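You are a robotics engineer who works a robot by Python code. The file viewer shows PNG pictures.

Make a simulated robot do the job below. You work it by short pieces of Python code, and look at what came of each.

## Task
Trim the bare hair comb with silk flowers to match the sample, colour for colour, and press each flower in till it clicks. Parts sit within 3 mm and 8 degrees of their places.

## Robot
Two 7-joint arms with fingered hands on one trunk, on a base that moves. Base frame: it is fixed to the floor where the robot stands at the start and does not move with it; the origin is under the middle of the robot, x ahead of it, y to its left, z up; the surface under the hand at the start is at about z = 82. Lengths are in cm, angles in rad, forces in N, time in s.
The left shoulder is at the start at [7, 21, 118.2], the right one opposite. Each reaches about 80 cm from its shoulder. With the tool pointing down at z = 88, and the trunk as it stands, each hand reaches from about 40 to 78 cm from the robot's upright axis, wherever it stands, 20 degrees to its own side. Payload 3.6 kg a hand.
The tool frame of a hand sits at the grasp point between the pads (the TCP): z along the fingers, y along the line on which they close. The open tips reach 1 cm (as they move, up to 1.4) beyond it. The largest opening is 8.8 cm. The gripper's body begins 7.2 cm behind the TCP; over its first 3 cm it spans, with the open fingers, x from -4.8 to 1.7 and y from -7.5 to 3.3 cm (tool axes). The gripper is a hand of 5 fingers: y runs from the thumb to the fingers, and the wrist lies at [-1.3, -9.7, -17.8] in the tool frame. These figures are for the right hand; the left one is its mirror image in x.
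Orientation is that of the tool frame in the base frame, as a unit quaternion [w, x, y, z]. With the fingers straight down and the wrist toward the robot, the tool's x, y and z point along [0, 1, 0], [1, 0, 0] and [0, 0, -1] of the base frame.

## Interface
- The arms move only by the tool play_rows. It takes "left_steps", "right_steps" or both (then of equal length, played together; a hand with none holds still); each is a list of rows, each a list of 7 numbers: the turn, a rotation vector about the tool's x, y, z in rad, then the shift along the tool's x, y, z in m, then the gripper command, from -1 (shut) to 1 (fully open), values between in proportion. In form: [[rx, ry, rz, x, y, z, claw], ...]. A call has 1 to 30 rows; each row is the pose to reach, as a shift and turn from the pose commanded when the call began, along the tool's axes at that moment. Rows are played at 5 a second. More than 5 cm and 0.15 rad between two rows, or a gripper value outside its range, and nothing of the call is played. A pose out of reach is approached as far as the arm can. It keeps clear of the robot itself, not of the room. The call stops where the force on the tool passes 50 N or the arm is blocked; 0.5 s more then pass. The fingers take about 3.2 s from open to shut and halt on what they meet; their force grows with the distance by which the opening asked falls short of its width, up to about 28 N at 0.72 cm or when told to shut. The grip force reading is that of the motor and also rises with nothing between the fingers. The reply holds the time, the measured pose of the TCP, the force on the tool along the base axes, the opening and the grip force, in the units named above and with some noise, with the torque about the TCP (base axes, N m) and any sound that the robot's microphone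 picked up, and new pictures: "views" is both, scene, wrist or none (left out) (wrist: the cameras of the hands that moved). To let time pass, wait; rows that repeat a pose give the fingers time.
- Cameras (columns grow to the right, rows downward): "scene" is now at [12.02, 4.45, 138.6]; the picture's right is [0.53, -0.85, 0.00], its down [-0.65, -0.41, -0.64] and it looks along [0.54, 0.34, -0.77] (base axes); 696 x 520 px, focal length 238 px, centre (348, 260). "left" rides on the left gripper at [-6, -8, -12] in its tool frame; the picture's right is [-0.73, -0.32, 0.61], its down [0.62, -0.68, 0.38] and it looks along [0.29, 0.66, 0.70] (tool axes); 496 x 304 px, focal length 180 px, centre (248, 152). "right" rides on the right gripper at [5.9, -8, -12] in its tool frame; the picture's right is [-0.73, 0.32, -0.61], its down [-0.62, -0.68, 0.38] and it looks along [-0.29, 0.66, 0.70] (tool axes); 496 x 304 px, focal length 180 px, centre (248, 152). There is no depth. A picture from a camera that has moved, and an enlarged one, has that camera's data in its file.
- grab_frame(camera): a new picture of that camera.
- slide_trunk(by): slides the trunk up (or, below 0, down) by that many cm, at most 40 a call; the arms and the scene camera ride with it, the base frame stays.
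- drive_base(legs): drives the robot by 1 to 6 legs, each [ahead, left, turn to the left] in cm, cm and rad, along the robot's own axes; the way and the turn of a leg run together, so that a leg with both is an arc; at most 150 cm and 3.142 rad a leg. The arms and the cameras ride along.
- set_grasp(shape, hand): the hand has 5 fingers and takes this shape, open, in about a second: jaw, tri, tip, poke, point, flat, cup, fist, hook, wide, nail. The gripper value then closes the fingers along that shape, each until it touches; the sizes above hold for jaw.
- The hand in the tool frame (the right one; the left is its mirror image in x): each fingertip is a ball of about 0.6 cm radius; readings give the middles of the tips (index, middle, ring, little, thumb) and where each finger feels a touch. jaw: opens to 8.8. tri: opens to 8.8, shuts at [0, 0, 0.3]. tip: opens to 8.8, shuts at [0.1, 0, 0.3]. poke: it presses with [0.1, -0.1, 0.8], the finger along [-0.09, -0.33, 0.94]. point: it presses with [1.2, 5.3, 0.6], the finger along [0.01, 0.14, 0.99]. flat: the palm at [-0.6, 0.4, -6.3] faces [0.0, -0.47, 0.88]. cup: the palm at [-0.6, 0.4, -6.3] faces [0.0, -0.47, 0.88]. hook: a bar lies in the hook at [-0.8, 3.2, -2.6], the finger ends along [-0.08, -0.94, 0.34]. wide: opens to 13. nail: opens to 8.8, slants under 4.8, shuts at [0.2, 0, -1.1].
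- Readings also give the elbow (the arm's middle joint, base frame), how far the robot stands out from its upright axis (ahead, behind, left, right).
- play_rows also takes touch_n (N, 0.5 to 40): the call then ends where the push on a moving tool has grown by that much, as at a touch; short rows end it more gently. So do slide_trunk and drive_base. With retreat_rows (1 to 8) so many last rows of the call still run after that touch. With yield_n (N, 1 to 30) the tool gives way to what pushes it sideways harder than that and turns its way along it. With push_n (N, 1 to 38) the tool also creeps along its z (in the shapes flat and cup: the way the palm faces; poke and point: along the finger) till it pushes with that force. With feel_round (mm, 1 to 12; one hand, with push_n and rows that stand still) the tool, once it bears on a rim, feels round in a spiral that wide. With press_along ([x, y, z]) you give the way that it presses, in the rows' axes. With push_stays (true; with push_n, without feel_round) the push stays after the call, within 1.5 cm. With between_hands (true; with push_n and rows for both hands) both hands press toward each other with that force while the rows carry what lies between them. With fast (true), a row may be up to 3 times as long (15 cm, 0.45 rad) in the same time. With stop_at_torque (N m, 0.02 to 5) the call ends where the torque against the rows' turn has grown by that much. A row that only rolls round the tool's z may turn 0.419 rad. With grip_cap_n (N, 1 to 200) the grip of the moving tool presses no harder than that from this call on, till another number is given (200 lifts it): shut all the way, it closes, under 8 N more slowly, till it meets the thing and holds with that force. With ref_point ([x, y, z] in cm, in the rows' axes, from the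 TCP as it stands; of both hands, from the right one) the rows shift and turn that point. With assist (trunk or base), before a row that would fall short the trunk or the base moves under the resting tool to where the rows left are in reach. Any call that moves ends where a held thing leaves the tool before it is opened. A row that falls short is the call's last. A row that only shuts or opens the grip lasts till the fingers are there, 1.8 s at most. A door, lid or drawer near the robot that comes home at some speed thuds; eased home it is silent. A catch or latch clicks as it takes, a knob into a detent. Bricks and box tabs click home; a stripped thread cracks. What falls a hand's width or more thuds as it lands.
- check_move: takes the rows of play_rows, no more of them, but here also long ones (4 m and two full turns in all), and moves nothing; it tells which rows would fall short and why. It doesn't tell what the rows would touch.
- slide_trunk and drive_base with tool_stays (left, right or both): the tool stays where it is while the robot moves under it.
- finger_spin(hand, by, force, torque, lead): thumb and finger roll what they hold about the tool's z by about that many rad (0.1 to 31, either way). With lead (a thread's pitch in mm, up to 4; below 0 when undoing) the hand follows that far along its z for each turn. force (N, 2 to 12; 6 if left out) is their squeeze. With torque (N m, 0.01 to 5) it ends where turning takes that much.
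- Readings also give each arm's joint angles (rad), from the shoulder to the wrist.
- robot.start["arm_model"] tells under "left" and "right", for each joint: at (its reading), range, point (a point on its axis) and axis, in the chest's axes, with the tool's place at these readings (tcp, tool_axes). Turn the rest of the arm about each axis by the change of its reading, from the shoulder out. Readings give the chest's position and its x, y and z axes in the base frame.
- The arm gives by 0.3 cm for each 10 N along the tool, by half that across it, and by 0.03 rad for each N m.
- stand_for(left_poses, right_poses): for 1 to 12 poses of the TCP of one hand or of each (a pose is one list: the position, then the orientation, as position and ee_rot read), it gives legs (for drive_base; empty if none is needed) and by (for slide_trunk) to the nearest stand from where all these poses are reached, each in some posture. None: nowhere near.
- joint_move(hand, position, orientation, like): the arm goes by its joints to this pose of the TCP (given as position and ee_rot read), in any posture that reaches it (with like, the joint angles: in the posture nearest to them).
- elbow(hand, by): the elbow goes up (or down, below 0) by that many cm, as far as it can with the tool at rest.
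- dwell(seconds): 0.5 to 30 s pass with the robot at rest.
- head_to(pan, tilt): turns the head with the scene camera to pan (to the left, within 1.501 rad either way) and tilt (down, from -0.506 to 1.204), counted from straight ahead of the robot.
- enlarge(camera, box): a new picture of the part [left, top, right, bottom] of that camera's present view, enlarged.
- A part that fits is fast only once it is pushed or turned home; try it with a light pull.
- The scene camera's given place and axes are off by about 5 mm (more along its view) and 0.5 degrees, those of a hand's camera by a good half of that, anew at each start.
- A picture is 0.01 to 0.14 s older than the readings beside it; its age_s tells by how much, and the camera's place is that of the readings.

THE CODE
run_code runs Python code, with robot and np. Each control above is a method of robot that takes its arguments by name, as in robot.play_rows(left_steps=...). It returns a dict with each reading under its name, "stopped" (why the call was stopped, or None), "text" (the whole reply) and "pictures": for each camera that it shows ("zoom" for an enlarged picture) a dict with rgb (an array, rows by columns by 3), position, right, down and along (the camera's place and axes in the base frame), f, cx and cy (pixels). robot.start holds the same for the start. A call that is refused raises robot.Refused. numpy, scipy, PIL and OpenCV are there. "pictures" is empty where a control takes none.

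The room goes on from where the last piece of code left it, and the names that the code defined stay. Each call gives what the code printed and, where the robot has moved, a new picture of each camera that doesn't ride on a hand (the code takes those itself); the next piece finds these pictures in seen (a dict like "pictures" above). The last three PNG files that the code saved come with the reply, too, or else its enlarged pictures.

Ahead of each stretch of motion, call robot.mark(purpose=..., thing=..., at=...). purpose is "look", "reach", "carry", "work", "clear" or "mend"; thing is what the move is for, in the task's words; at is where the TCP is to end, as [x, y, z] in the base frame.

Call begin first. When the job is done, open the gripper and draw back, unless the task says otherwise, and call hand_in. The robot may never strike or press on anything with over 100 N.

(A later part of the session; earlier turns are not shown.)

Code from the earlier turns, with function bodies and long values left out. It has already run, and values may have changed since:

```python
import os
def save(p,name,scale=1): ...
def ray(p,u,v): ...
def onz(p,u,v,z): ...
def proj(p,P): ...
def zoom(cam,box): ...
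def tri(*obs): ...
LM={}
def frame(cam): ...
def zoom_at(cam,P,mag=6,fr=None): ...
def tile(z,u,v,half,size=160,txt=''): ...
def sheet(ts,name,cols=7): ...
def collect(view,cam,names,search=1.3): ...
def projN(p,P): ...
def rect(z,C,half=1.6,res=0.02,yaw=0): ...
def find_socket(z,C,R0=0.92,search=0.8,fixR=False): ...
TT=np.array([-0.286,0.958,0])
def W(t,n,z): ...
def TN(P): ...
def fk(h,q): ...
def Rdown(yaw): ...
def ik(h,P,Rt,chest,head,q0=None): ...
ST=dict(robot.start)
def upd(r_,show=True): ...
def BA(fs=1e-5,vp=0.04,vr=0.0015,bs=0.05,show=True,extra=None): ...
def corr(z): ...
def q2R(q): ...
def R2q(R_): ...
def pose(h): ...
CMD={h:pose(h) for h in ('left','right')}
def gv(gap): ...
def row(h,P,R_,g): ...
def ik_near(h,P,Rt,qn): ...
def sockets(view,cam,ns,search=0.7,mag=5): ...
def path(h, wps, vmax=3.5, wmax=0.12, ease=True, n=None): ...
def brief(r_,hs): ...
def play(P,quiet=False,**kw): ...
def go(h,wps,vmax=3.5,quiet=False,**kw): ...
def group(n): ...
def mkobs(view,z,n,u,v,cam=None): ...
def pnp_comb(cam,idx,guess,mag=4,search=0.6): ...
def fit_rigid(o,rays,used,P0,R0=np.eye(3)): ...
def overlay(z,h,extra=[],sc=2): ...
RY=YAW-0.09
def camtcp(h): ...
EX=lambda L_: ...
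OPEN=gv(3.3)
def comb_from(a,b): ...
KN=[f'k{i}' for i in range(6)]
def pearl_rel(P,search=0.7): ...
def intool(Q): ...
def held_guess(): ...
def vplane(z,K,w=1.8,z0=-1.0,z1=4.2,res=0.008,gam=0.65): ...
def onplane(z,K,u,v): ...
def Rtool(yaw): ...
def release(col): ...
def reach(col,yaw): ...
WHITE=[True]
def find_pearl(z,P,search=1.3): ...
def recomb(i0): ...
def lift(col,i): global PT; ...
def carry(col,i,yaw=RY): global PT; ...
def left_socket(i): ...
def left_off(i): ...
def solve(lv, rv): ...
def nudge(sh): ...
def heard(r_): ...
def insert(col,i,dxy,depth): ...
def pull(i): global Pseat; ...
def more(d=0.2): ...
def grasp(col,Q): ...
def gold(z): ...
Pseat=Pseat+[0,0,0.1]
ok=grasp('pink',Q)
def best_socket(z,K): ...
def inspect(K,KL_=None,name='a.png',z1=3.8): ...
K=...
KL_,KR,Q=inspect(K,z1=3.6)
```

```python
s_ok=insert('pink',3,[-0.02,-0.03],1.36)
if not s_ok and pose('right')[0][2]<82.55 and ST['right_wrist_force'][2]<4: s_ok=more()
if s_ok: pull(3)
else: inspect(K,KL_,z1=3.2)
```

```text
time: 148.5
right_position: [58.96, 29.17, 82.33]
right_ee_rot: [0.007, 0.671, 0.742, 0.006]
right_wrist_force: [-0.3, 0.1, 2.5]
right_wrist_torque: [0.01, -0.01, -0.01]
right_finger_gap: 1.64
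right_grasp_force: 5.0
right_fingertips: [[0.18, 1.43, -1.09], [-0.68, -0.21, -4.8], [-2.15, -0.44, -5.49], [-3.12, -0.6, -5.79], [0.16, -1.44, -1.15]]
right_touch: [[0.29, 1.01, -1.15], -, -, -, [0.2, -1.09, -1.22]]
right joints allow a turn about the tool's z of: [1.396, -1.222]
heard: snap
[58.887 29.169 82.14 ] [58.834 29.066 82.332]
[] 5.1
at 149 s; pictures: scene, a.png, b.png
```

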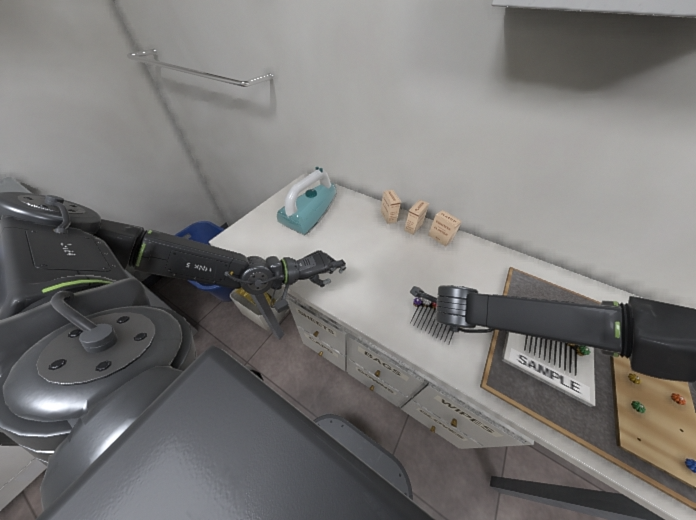

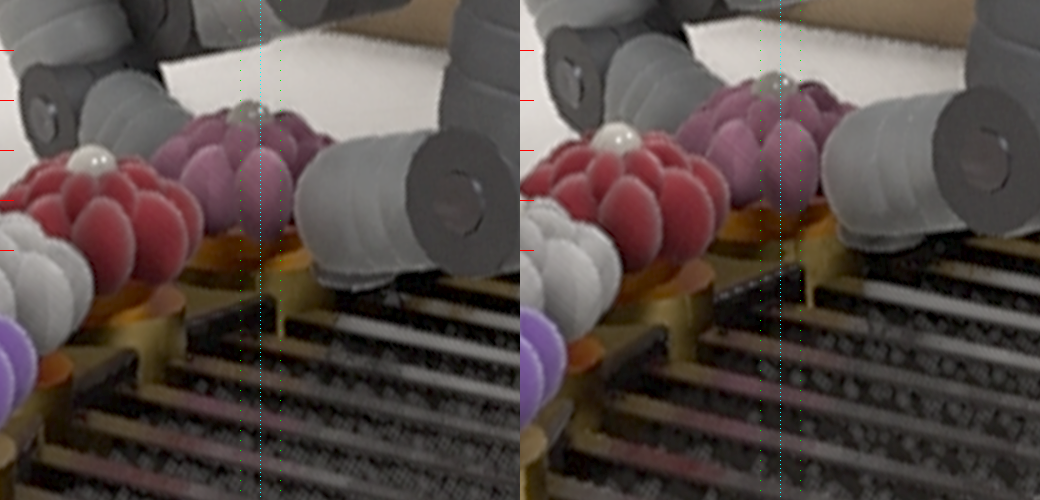

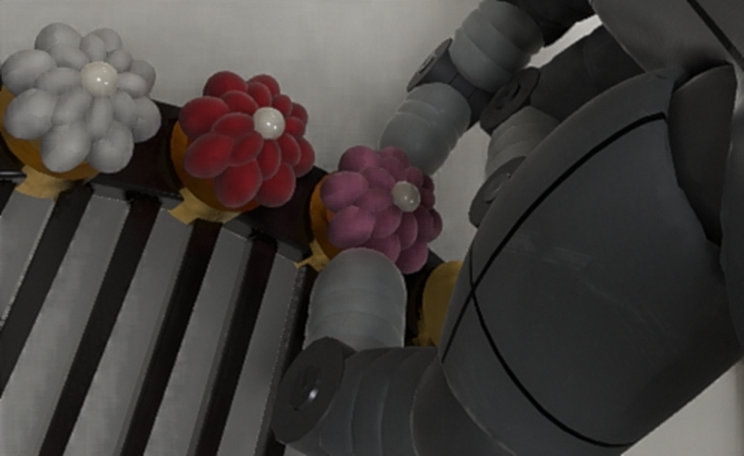

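```python
Pseat=Pseat+[0,0,0.08]
release('pink');Q=reach('yellow',RY-0.12);recomb(4);ok=grasp('yellow',Q);print(ok)
BIAS=np.array([0.1,0.05,0.0])
if ok and lift('yellow',4):
    carry('yellow',4,RY-0.15);K=LM['k4'];KL_,KR,Q=inspect(K,z1=4.0)
```

```text
released 3.32 None []
pearl [-0.17   0.023  0.   ] intool [-0.005 -0.041  0.481] [74.199 -6.594 85.5  ] [74.18 -6.44 85.59] [73.948 -6.42  85.541]
scene k4 [0.031 0.025 0.   ] 0.906 70
scene k5 [0.046 0.023 0.   ] 0.9 85
shift [-0.066 -0.193  0.   ]
low [74.03 -6.63 84.07] [ 0.167 -0.013 -1.069] [-0.083 -0.016  0.   ]
down [74.05 -6.56 83.49] [[0.36, 2.04, -0.53], None, None, None, [-0.01, -2.29, -0.55]] [1.3, -0.5, 3.3] [ 0.116  0.149 -1.561]
time: 161.9
right_position: [74.02, -6.52, 83.49]
right_ee_rot: [0.008, 0.678, 0.735, 0.006]
right_wrist_force: [-0.2, 1.5, 1.1]
right_mean force: [0.14, 0.31, 2.45]
right_wrist_torque: [0.01, 0.02, 0.01]
right_finger_gap: 1.72
right_grasp_force: 5.1
right_fingertips: [[0.14, 1.34, -1.11], [-0.72, -0.19, -4.78], [-2.13, -0.44, -5.31], [-3.12, -0.49, -5.77], [0.19, -1.6, -1.17]]
right_touch: [[0.19, 1.01, -1.15], -, -, -, [0.18, -1.2, -1.04]]
right joints allow a turn about the tool's z of: [1.92, -0.175]
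gripped [ 0.144  0.056 -1.548]
True
time: 163.4
right_position: [74.17, -6.74, 86.23]
right_ee_rot: [0.008, 0.678, 0.735, 0.006]
right_wrist_force: [-0.4, 0.3, 0.6]
right_wrist_torque: [0.02, -0.02, -0.01]
right_finger_gap: 1.7
right_grasp_force: 5.7
right_fingertips: [[0.14, 1.34, -1.11], [-0.72, -0.19, -4.78], [-2.12, -0.39, -5.38], [-3.12, -0.49, -5.77], [0.19, -1.6, -1.17]]
right_touch: [[0.16, 1.0, -1.19], -, -, -, [0.17, -1.07, -1.21]]
right joints allow a turn about the tool's z of: [1.92, -0.175]
pearl in tool [ 0.144  0.057 -1.548] [ 0.15  -0.008 -1.549]
[58.843 26.807 84.4  ] [58.84 26.79 84.21] [58.847 26.654 84.187] 4.9
left [-0.153  0.154  0.   ] 73
right [ 0.043 -0.083  0.   ] 55 0.893
pearl right cam (lat,h) [-0.071  3.147] intool [ 0.167  0.069 -1.547] pearl-socket [0.136 0.    3.028] rt [-0.627 -0.779  0.   ] [-0.527 -0.85   0.   ]
at 168 s; pictures: scene, b.png, a.png
```

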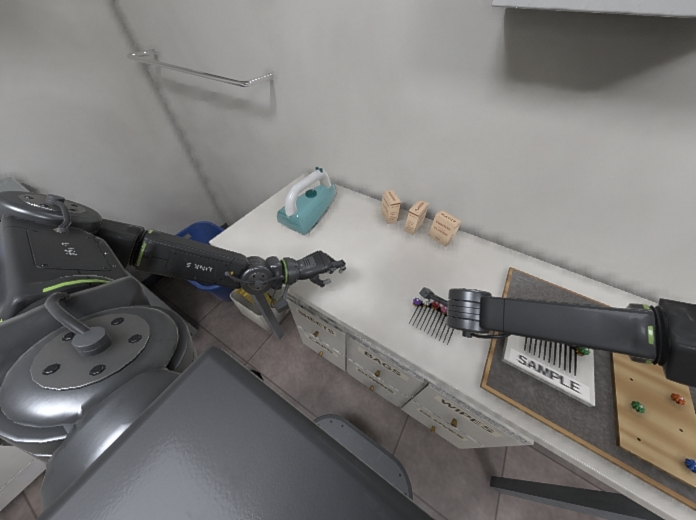

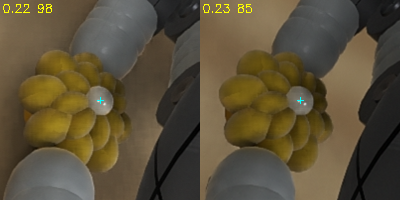

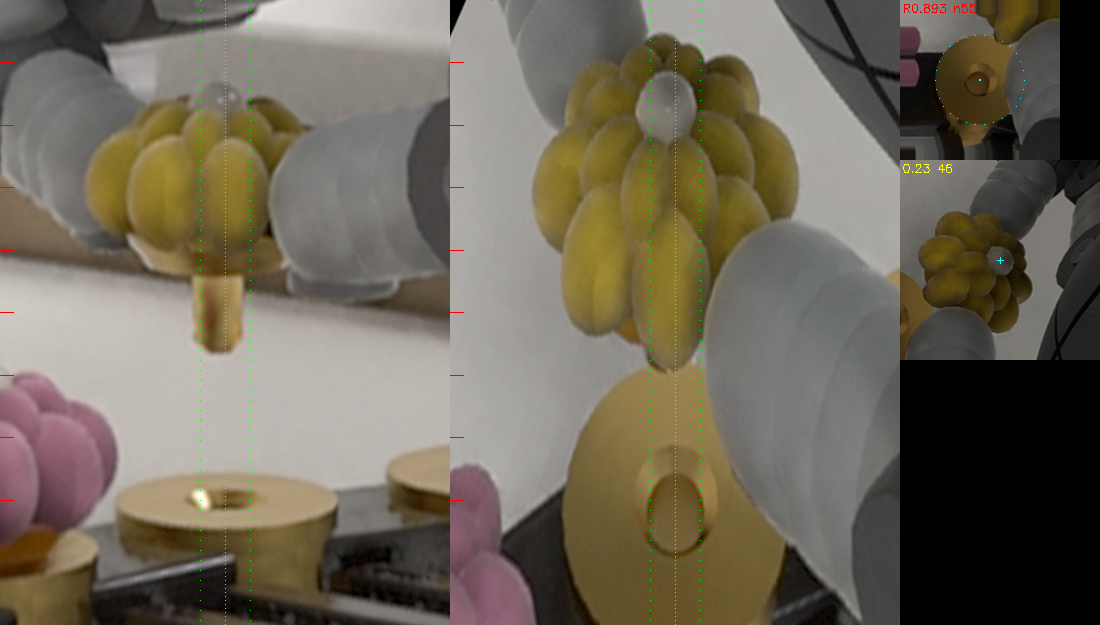

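```python
nudge([0.0,-0.05,-0.8])
KL_,KR,Q=inspect(K,z1=3.6)
```

```text
[58.843 26.757 83.6  ] [58.86 26.64 83.56] [58.927 26.714 83.557] 5.1
left [-0.142  0.149  0.   ] 70
right [0.061 0.039 0.   ] 44 0.899
pearl right cam (lat,h) [-0.059  2.645] intool [ 0.153  0.108 -1.547] pearl-socket [ 0.237 -0.075  2.398] rt [-0.627 -0.779  0.   ] [-0.525 -0.851  0.   ]
at 169 s; pictures: scene, a.png
```

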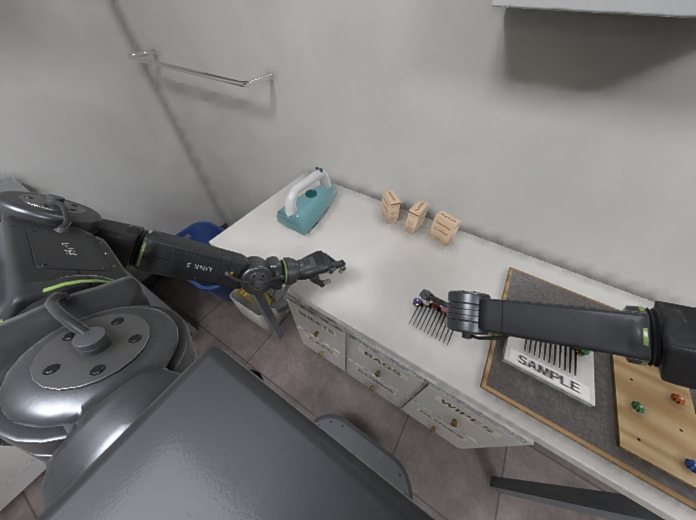

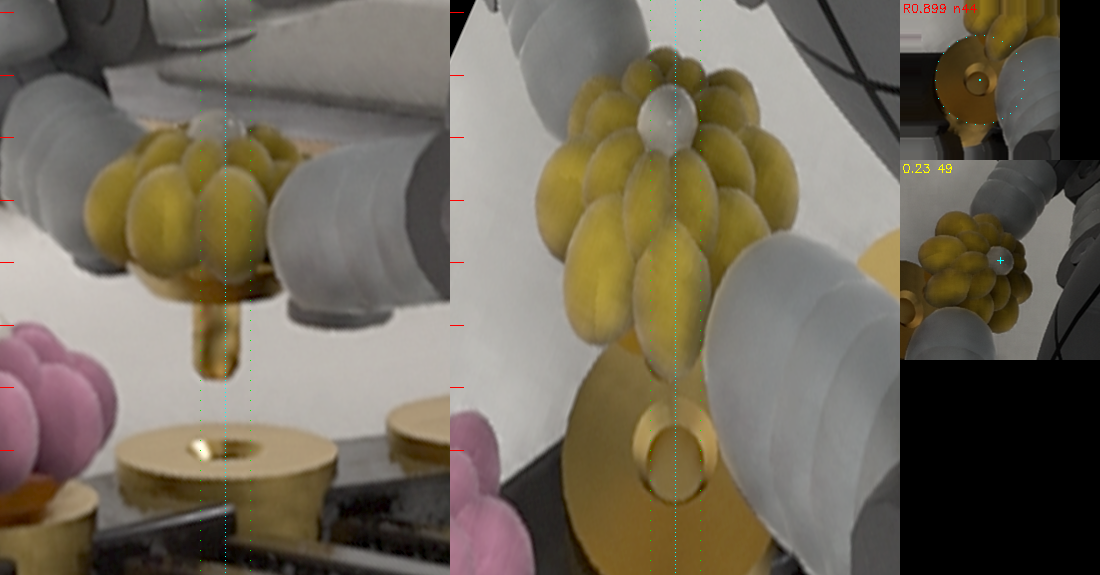

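```python
s_ok=insert('yellow',4,[-0.12,-0.01],1.42)
if not s_ok and pose('right')[0][2]<82.6 and ST['right_wrist_force'][2]<4: s_ok=more()
if s_ok: pull(4)
else: inspect(K,KL_,z1=3.2)
```

```text
time: 170.8
right_position: [58.77, 26.64, 82.22]
right_ee_rot: [0.006, 0.69, 0.724, 0.009]
right_wrist_force: [0.3, -0.8, 1.4]
right_wrist_torque: [0.01, 0.01, -0.03]
right_finger_gap: 1.69
right_grasp_force: 5.1
right_fingertips: [[0.14, 1.34, -1.11], [-0.72, -0.19, -4.78], [-2.12, -0.39, -5.38], [-3.12, -0.49, -5.77], [0.21, -1.44, -1.19]]
right_touch: [[0.2, 0.96, -1.1], -, -, -, [0.19, -1.09, -1.27]]
right joints allow a turn about the tool's z of: [1.571, -1.222]
heard: snap
[58.723 26.747 82.18 ] [58.786 26.578 82.241]
[] 4.6
at 172 s; pictures: scene, a.png, b.png
```

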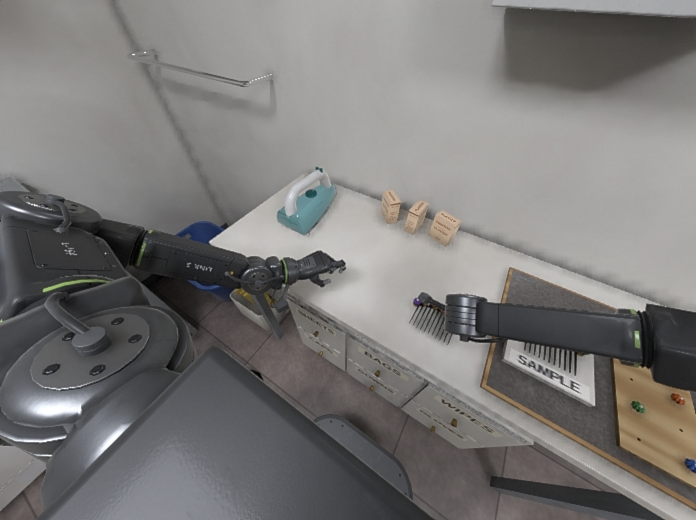

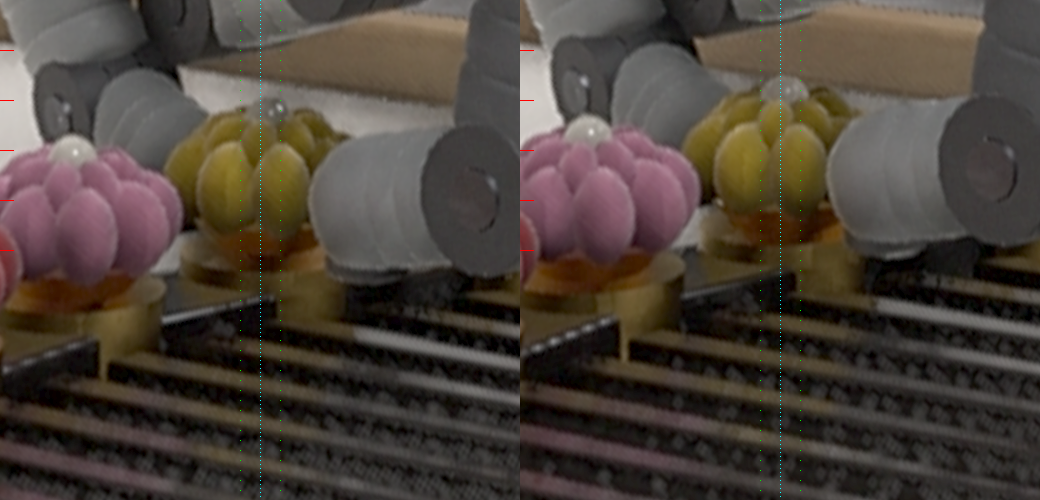

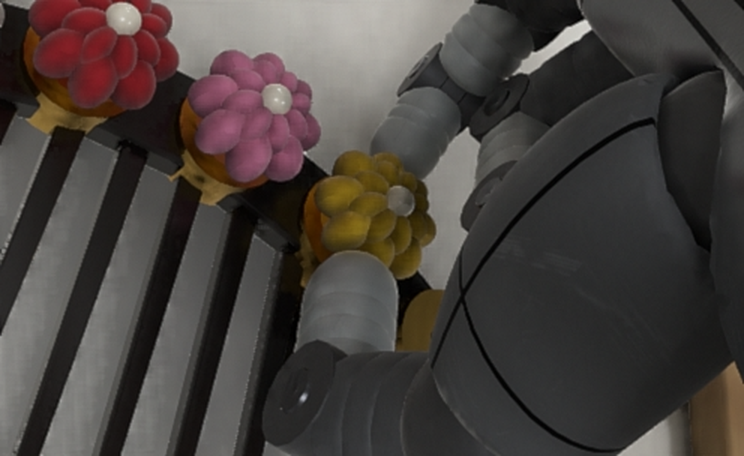

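```python
Pseat=Pseat+[0,0,0.05]
release('yellow');Q=reach('green',RY-0.15);recomb(5);ok=grasp('green',Q);print(ok)
BIAS=np.array([0.03,0.03,0.0])
if ok and lift('green',5):
    carry('green',5,RY-0.15);K=LM['k5'];KL_,KR,Q=inspect(K,z1=4.0)
```

```text
released 3.22 None []
pearl [ 0.028 -0.092  0.   ] intool [ 0.288 -0.192  0.378] [68.418 -8.285 85.5  ] [68.53 -8.5  85.38] [68.536 -8.512 85.441]
scene k5 [-0.085 -0.06   0.   ] 0.899 86
shift [-0.239  0.098  0.   ]
low [68.37 -8.31 83.86] [ 0.182 -0.05  -1.25 ] [-0.126 -0.008  0.   ]
down [68.33 -8.34 83.36] [[0.4, 1.99, -0.37], None, None, None, [-0.08, -2.18, -0.44]] [-0.7, -0.8, 4.0] [ 0.114  0.15  -1.516]
time: 183.4
right_position: [68.33, -8.35, 83.33]
right_ee_rot: [0.006, 0.69, 0.724, 0.009]
right_wrist_force: [-0.8, 1.1, 1.8]
right_mean force: [0.58, 0.32, 2.5]
right_wrist_torque: [0.01, -0.01, 0.0]
right_finger_gap: 1.72
right_grasp_force: 4.9
right_fingertips: [[0.21, 1.32, -1.08], [-0.7, -0.27, -4.81], [-2.15, -0.56, -5.35], [-3.16, -0.54, -5.86], [0.22, -1.54, -1.22]]
right_touch: [[0.35, 1.04, -1.07], -, -, -, [0.15, -1.14, -1.21]]
right joints allow a turn about the tool's z of: [2.094, -0.349]
gripped [ 0.188  0.082 -1.557]
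True
time: 184.9
right_position: [68.25, -8.26, 86.31]
right_ee_rot: [0.006, 0.69, 0.724, 0.009]
right_wrist_force: [-0.3, -0.3, -0.1]
right_wrist_torque: [-0.03, 0.02, 0.01]
right_finger_gap: 1.71
right_grasp_force: 4.6
right_fingertips: [[0.21, 1.32, -1.08], [-0.7, -0.27, -4.81], [-2.16, -0.51, -5.37], [-3.16, -0.54, -5.86], [0.22, -1.54, -1.22]]
right_touch: [[0.21, 1.01, -1.08], -, -, -, [0.26, -0.95, -1.2]]
right joints allow a turn about the tool's z of: [1.92, -0.349]
pearl in tool [ 0.188  0.081 -1.557] [ 0.209  0.082 -1.557]
[58.013 24.31  84.4  ] [57.81 24.33 84.27] [57.901 24.299 84.408] 4.6
left [-0.134  0.15   0.   ] 63
right [ 0.043 -0.097  0.   ] 54 0.899
pearl right cam (lat,h) [-0.012  3.036] intool [ 0.213  0.035 -1.558] pearl-socket [-0.178  0.12   3.257] rt [-0.67  -0.743  0.   ] [-0.513 -0.858  0.   ]
at 189 s; pictures: scene, b.png, a.png
```

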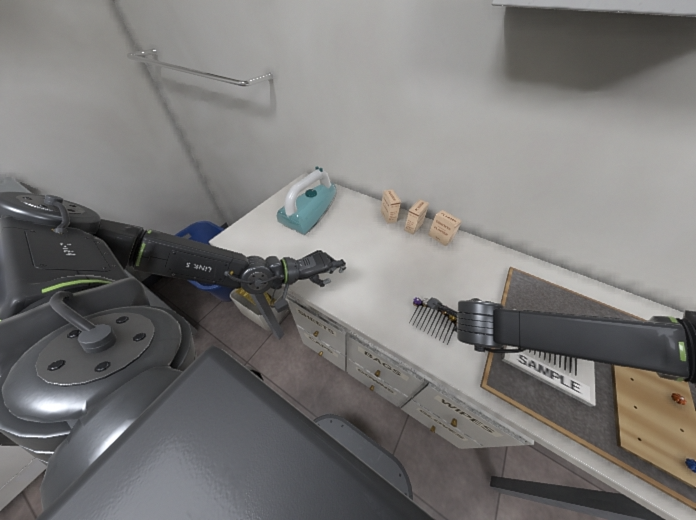

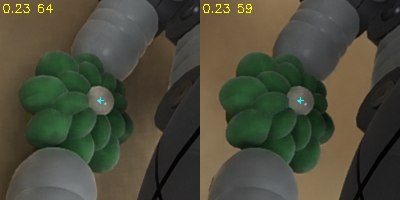

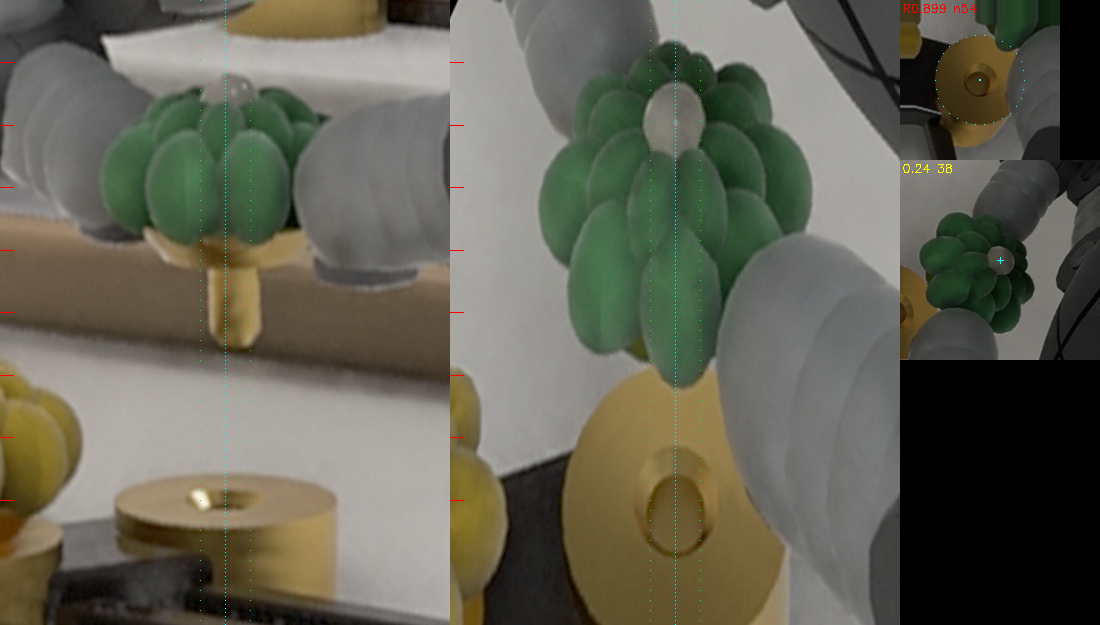

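```python
nudge([0.18,-0.07,-0.9])
KL_,KR,Q=inspect(K,z1=3.6)
```

```text
[58.193 24.24  83.5  ] [57.92 24.29 83.46] [58.051 24.139 83.548] 5.0
left [-0.138  0.156  0.   ] 67
right [ 0.095 -0.143  0.   ] 49 0.906
pearl right cam (lat,h) [0.015 2.315] intool [ 0.234  0.04  -1.558] pearl-socket [-0.076  0.027  2.397] rt [-0.67  -0.743  0.   ] [-0.509 -0.861  0.   ]
at 190 s; pictures: scene, a.png
```

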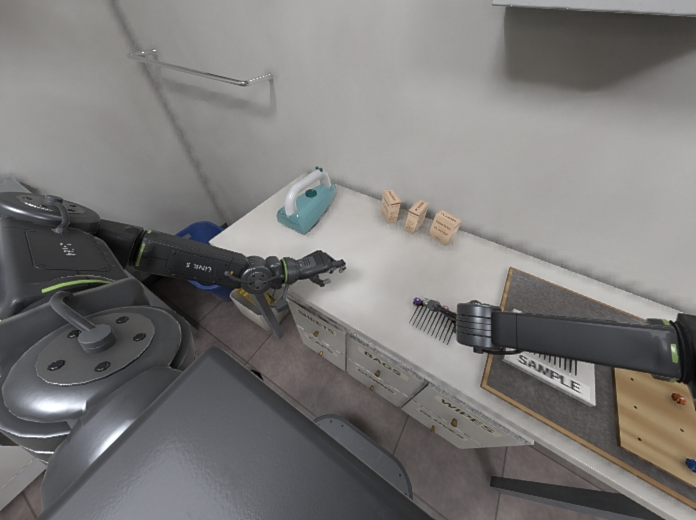

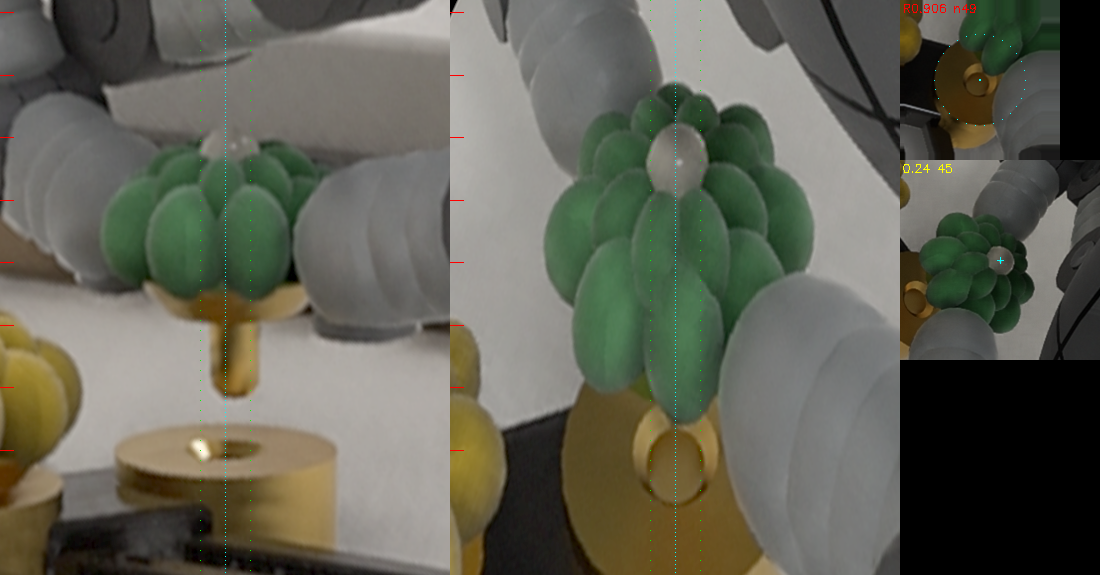

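```python
s_ok=insert('green',5,[0.09,0.0],1.34)
if not s_ok and pose('right')[0][2]<82.6 and ST['right_wrist_force'][2]<4: s_ok=more()
if s_ok: pull(5)
else: inspect(K,KL_,z1=3.2)
```

```text
time: 192.2
right_position: [58.16, 24.27, 82.39]
right_ee_rot: [0.007, 0.687, 0.727, 0.008]
right_wrist_force: [-1.0, 0.2, 1.2]
right_wrist_torque: [0.02, 0.0, -0.03]
right_finger_gap: 1.72
right_grasp_force: 4.5
right_fingertips: [[0.21, 1.32, -1.08], [-0.7, -0.27, -4.81], [-2.16, -0.51, -5.37], [-3.16, -0.54, -5.86], [0.22, -1.54, -1.22]]
right_touch: [[0.16, 1.05, -1.14], -, -, -, [0.22, -0.97, -1.18]]
right joints allow a turn about the tool's z of: [1.745, -1.222]
heard: snap
[58.283 24.24  82.16 ] [58.094 24.356 82.328]
[] 5.0
at 193 s; pictures: scene, a.png, b.png
```

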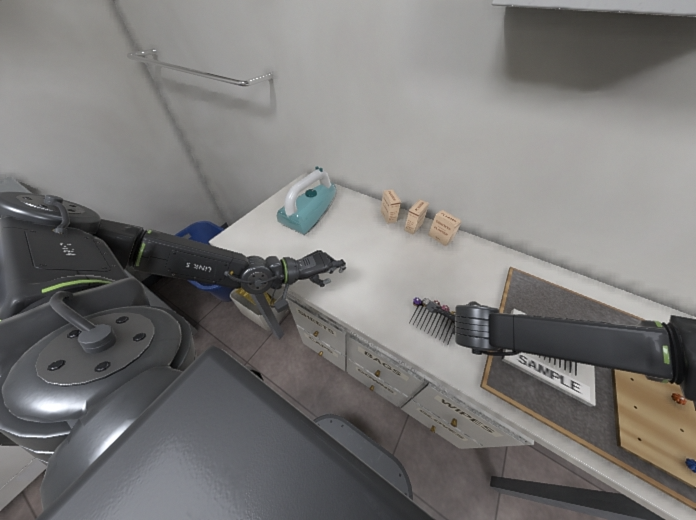

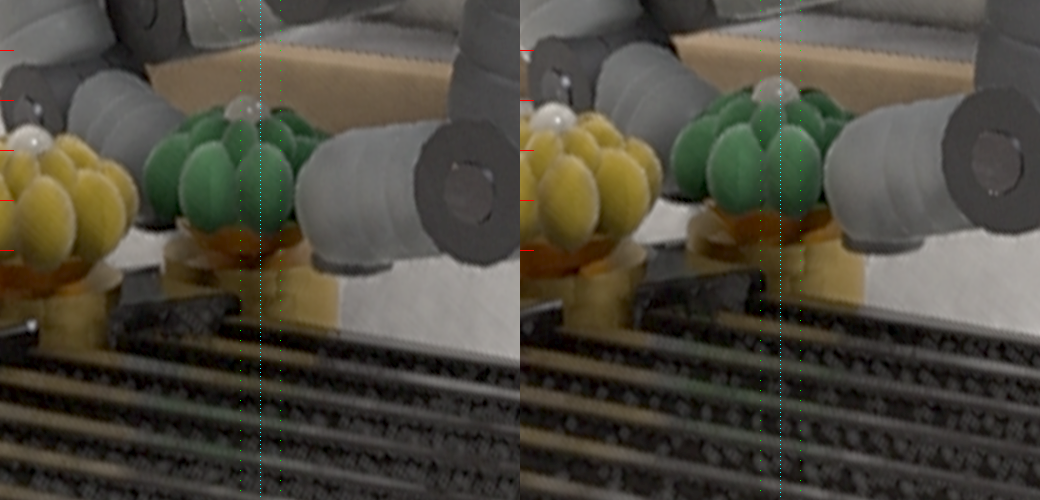

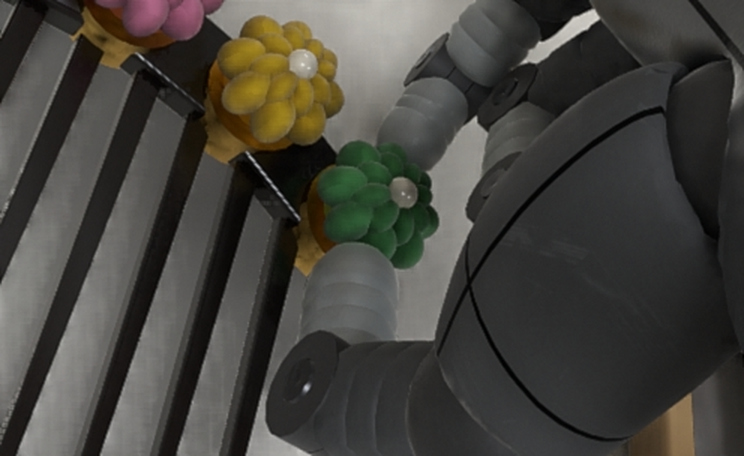

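```python
Pseat=Pseat+[0,0,0.05]
release('green')
p,R_=CMD['right'];E=W(22,15,100)
robot.mark(purpose='clear',thing='hair comb',at=[float(x) for x in E])
up=[(p+[0,0,z_],R_,OPEN) for z_ in (0.6,1.6,3.0)]
keep=CMD['right'];CMD['right']=up[-1][:2];ws=up+path('right',[(p+[0,0,9]-4*TT,R_,OPEN),(E,R_,1.0)],n=14);CMD['right']=keep
wl=path('left',[(CMD['left'][0]+[0,0,3],CMD['left'][1],1.0)],n=len(ws))
r_=play({'right':ws,'left':wl})
C=np.mean([LM[k] for k in KN],0)
save(zoom_at('scene',(C+LM['s_pink'])/2+[-2,-2,0],3.2),'a.png',1.5);save(zoom_at('left',C+[0,0,0.6],4.2),'b.png',2)
for i,col in enumerate(['purple','white','red','pink','yellow','green']):
    WHITE[0]=col=='white';P=LM[KN[i]]+[0,0,1.28];z=corr(zoom_at('scene',P,7));u,v,rad,sc=find_pearl(z,P,0.6);print(col,onz(z,u,v,P[2])-P)
    LM['d_'+col]=onz(z,u,v,P[2])
D=np.array([LM['d_'+c] for c in ['purple','white','red','pink','yellow','green']]);fitc=comb_from(D[0],D[5]);print('pearls vs socket pattern',(D-fitc)[:,:2])
```

```text
released 3.25 None []
time: 200.0
left_position: [42.43, 53.14, 90.35]
left_ee_rot: [0.244, 0.774, 0.558, 0.175]
left_wrist_force: [1.2, -0.7, 0.0]
left_wrist_torque: [0.01, 0.02, -0.02]
left_finger_gap: 8.29
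left_grasp_force: 0.1
left_fingertips: [[-0.07, 4.71, 0.29], [0.72, -0.39, -4.01], [2.11, -0.62, -4.77], [3.1, -0.74, -5.16], [0.01, -4.92, 0.07]]
right_position: [66.61, -3.32, 99.9]
right_ee_rot: [0.007, 0.687, 0.727, 0.008]
right_wrist_force: [-0.7, -0.4, 0.3]
right_wrist_torque: [-0.01, -0.01, 0.02]
right_finger_gap: 8.19
right_grasp_force: 0.1
right_fingertips: [[-0.04, 4.89, 0.16], [-0.76, -0.33, -4.02], [-2.2, -0.52, -4.57], [-3.02, -0.71, -5.18], [-0.02, -5.02, 0.16]]
left joints allow a turn about the tool's z of: [0.0, -1.571]
right joints allow a turn about the tool's z of: [0.873, -0.524]
purple [0.257 0.099 0.   ]
white [0.198 0.091 0.   ]
red [0.082 0.002 0.   ]
pink [0.096 0.027 0.   ]
yellow [0.041 0.001 0.   ]
green [0.102 0.048 0.   ]
pearls vs socket pattern [[-0.006  0.024]
 [ 0.009  0.044]
 [ 0.009  0.011]
 [ 0.022 -0.001]
 [ 0.008 -0.004]
 [ 0.006 -0.024]]
at 204 s; pictures: scene, a.png, b.png
```

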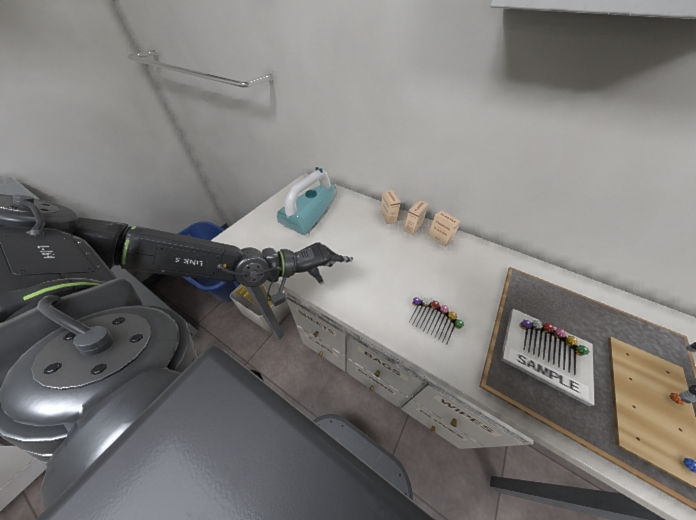

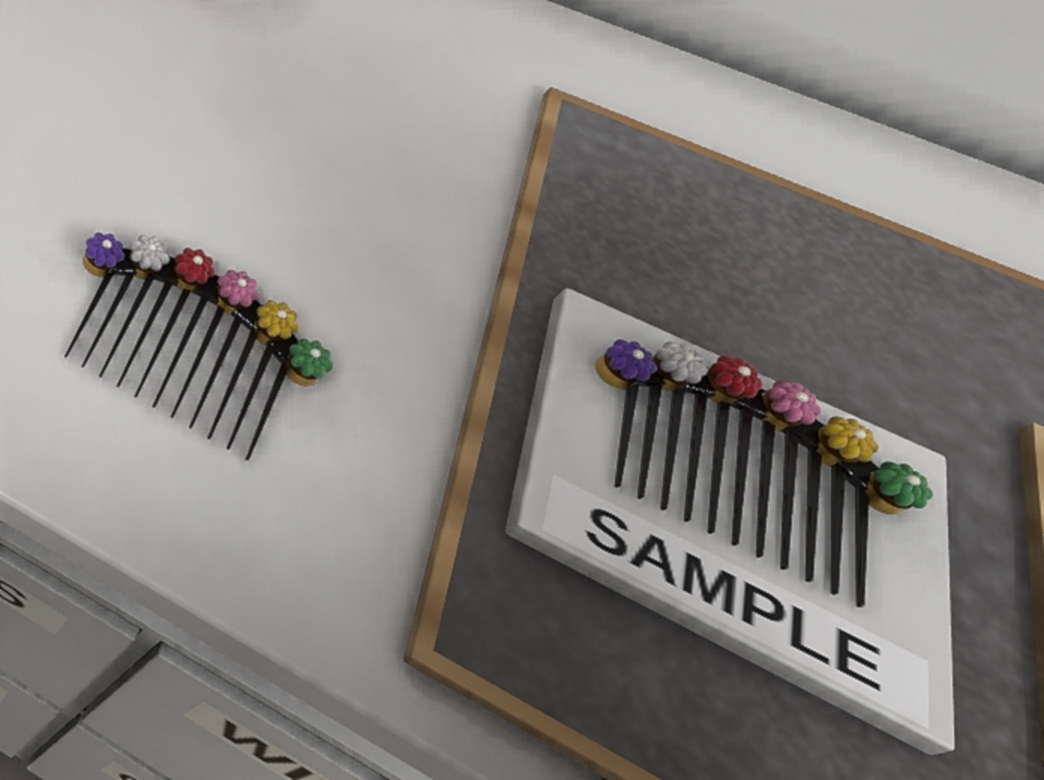

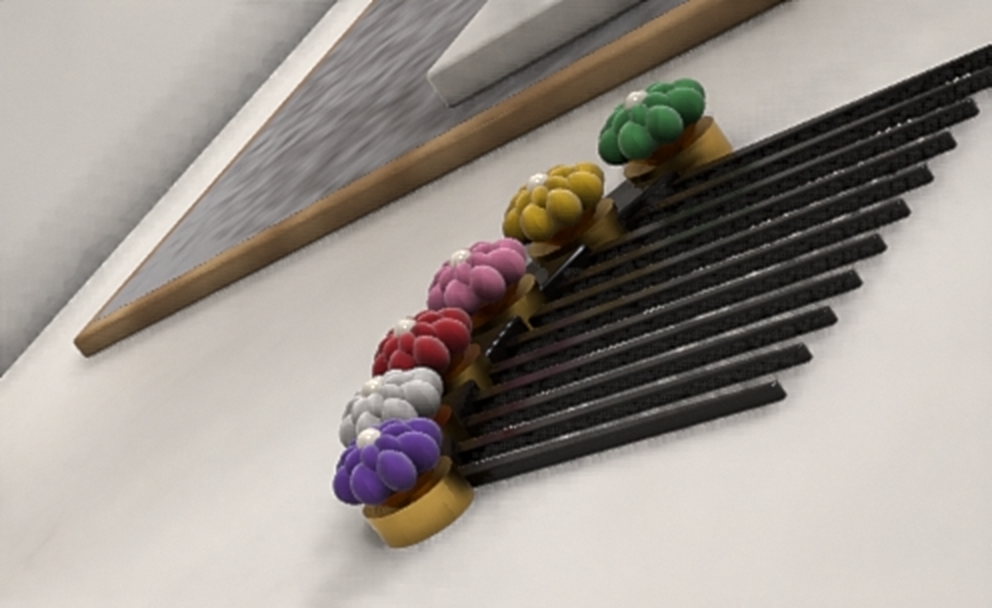

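Request:
hand_in()

```text
Handed in.
```

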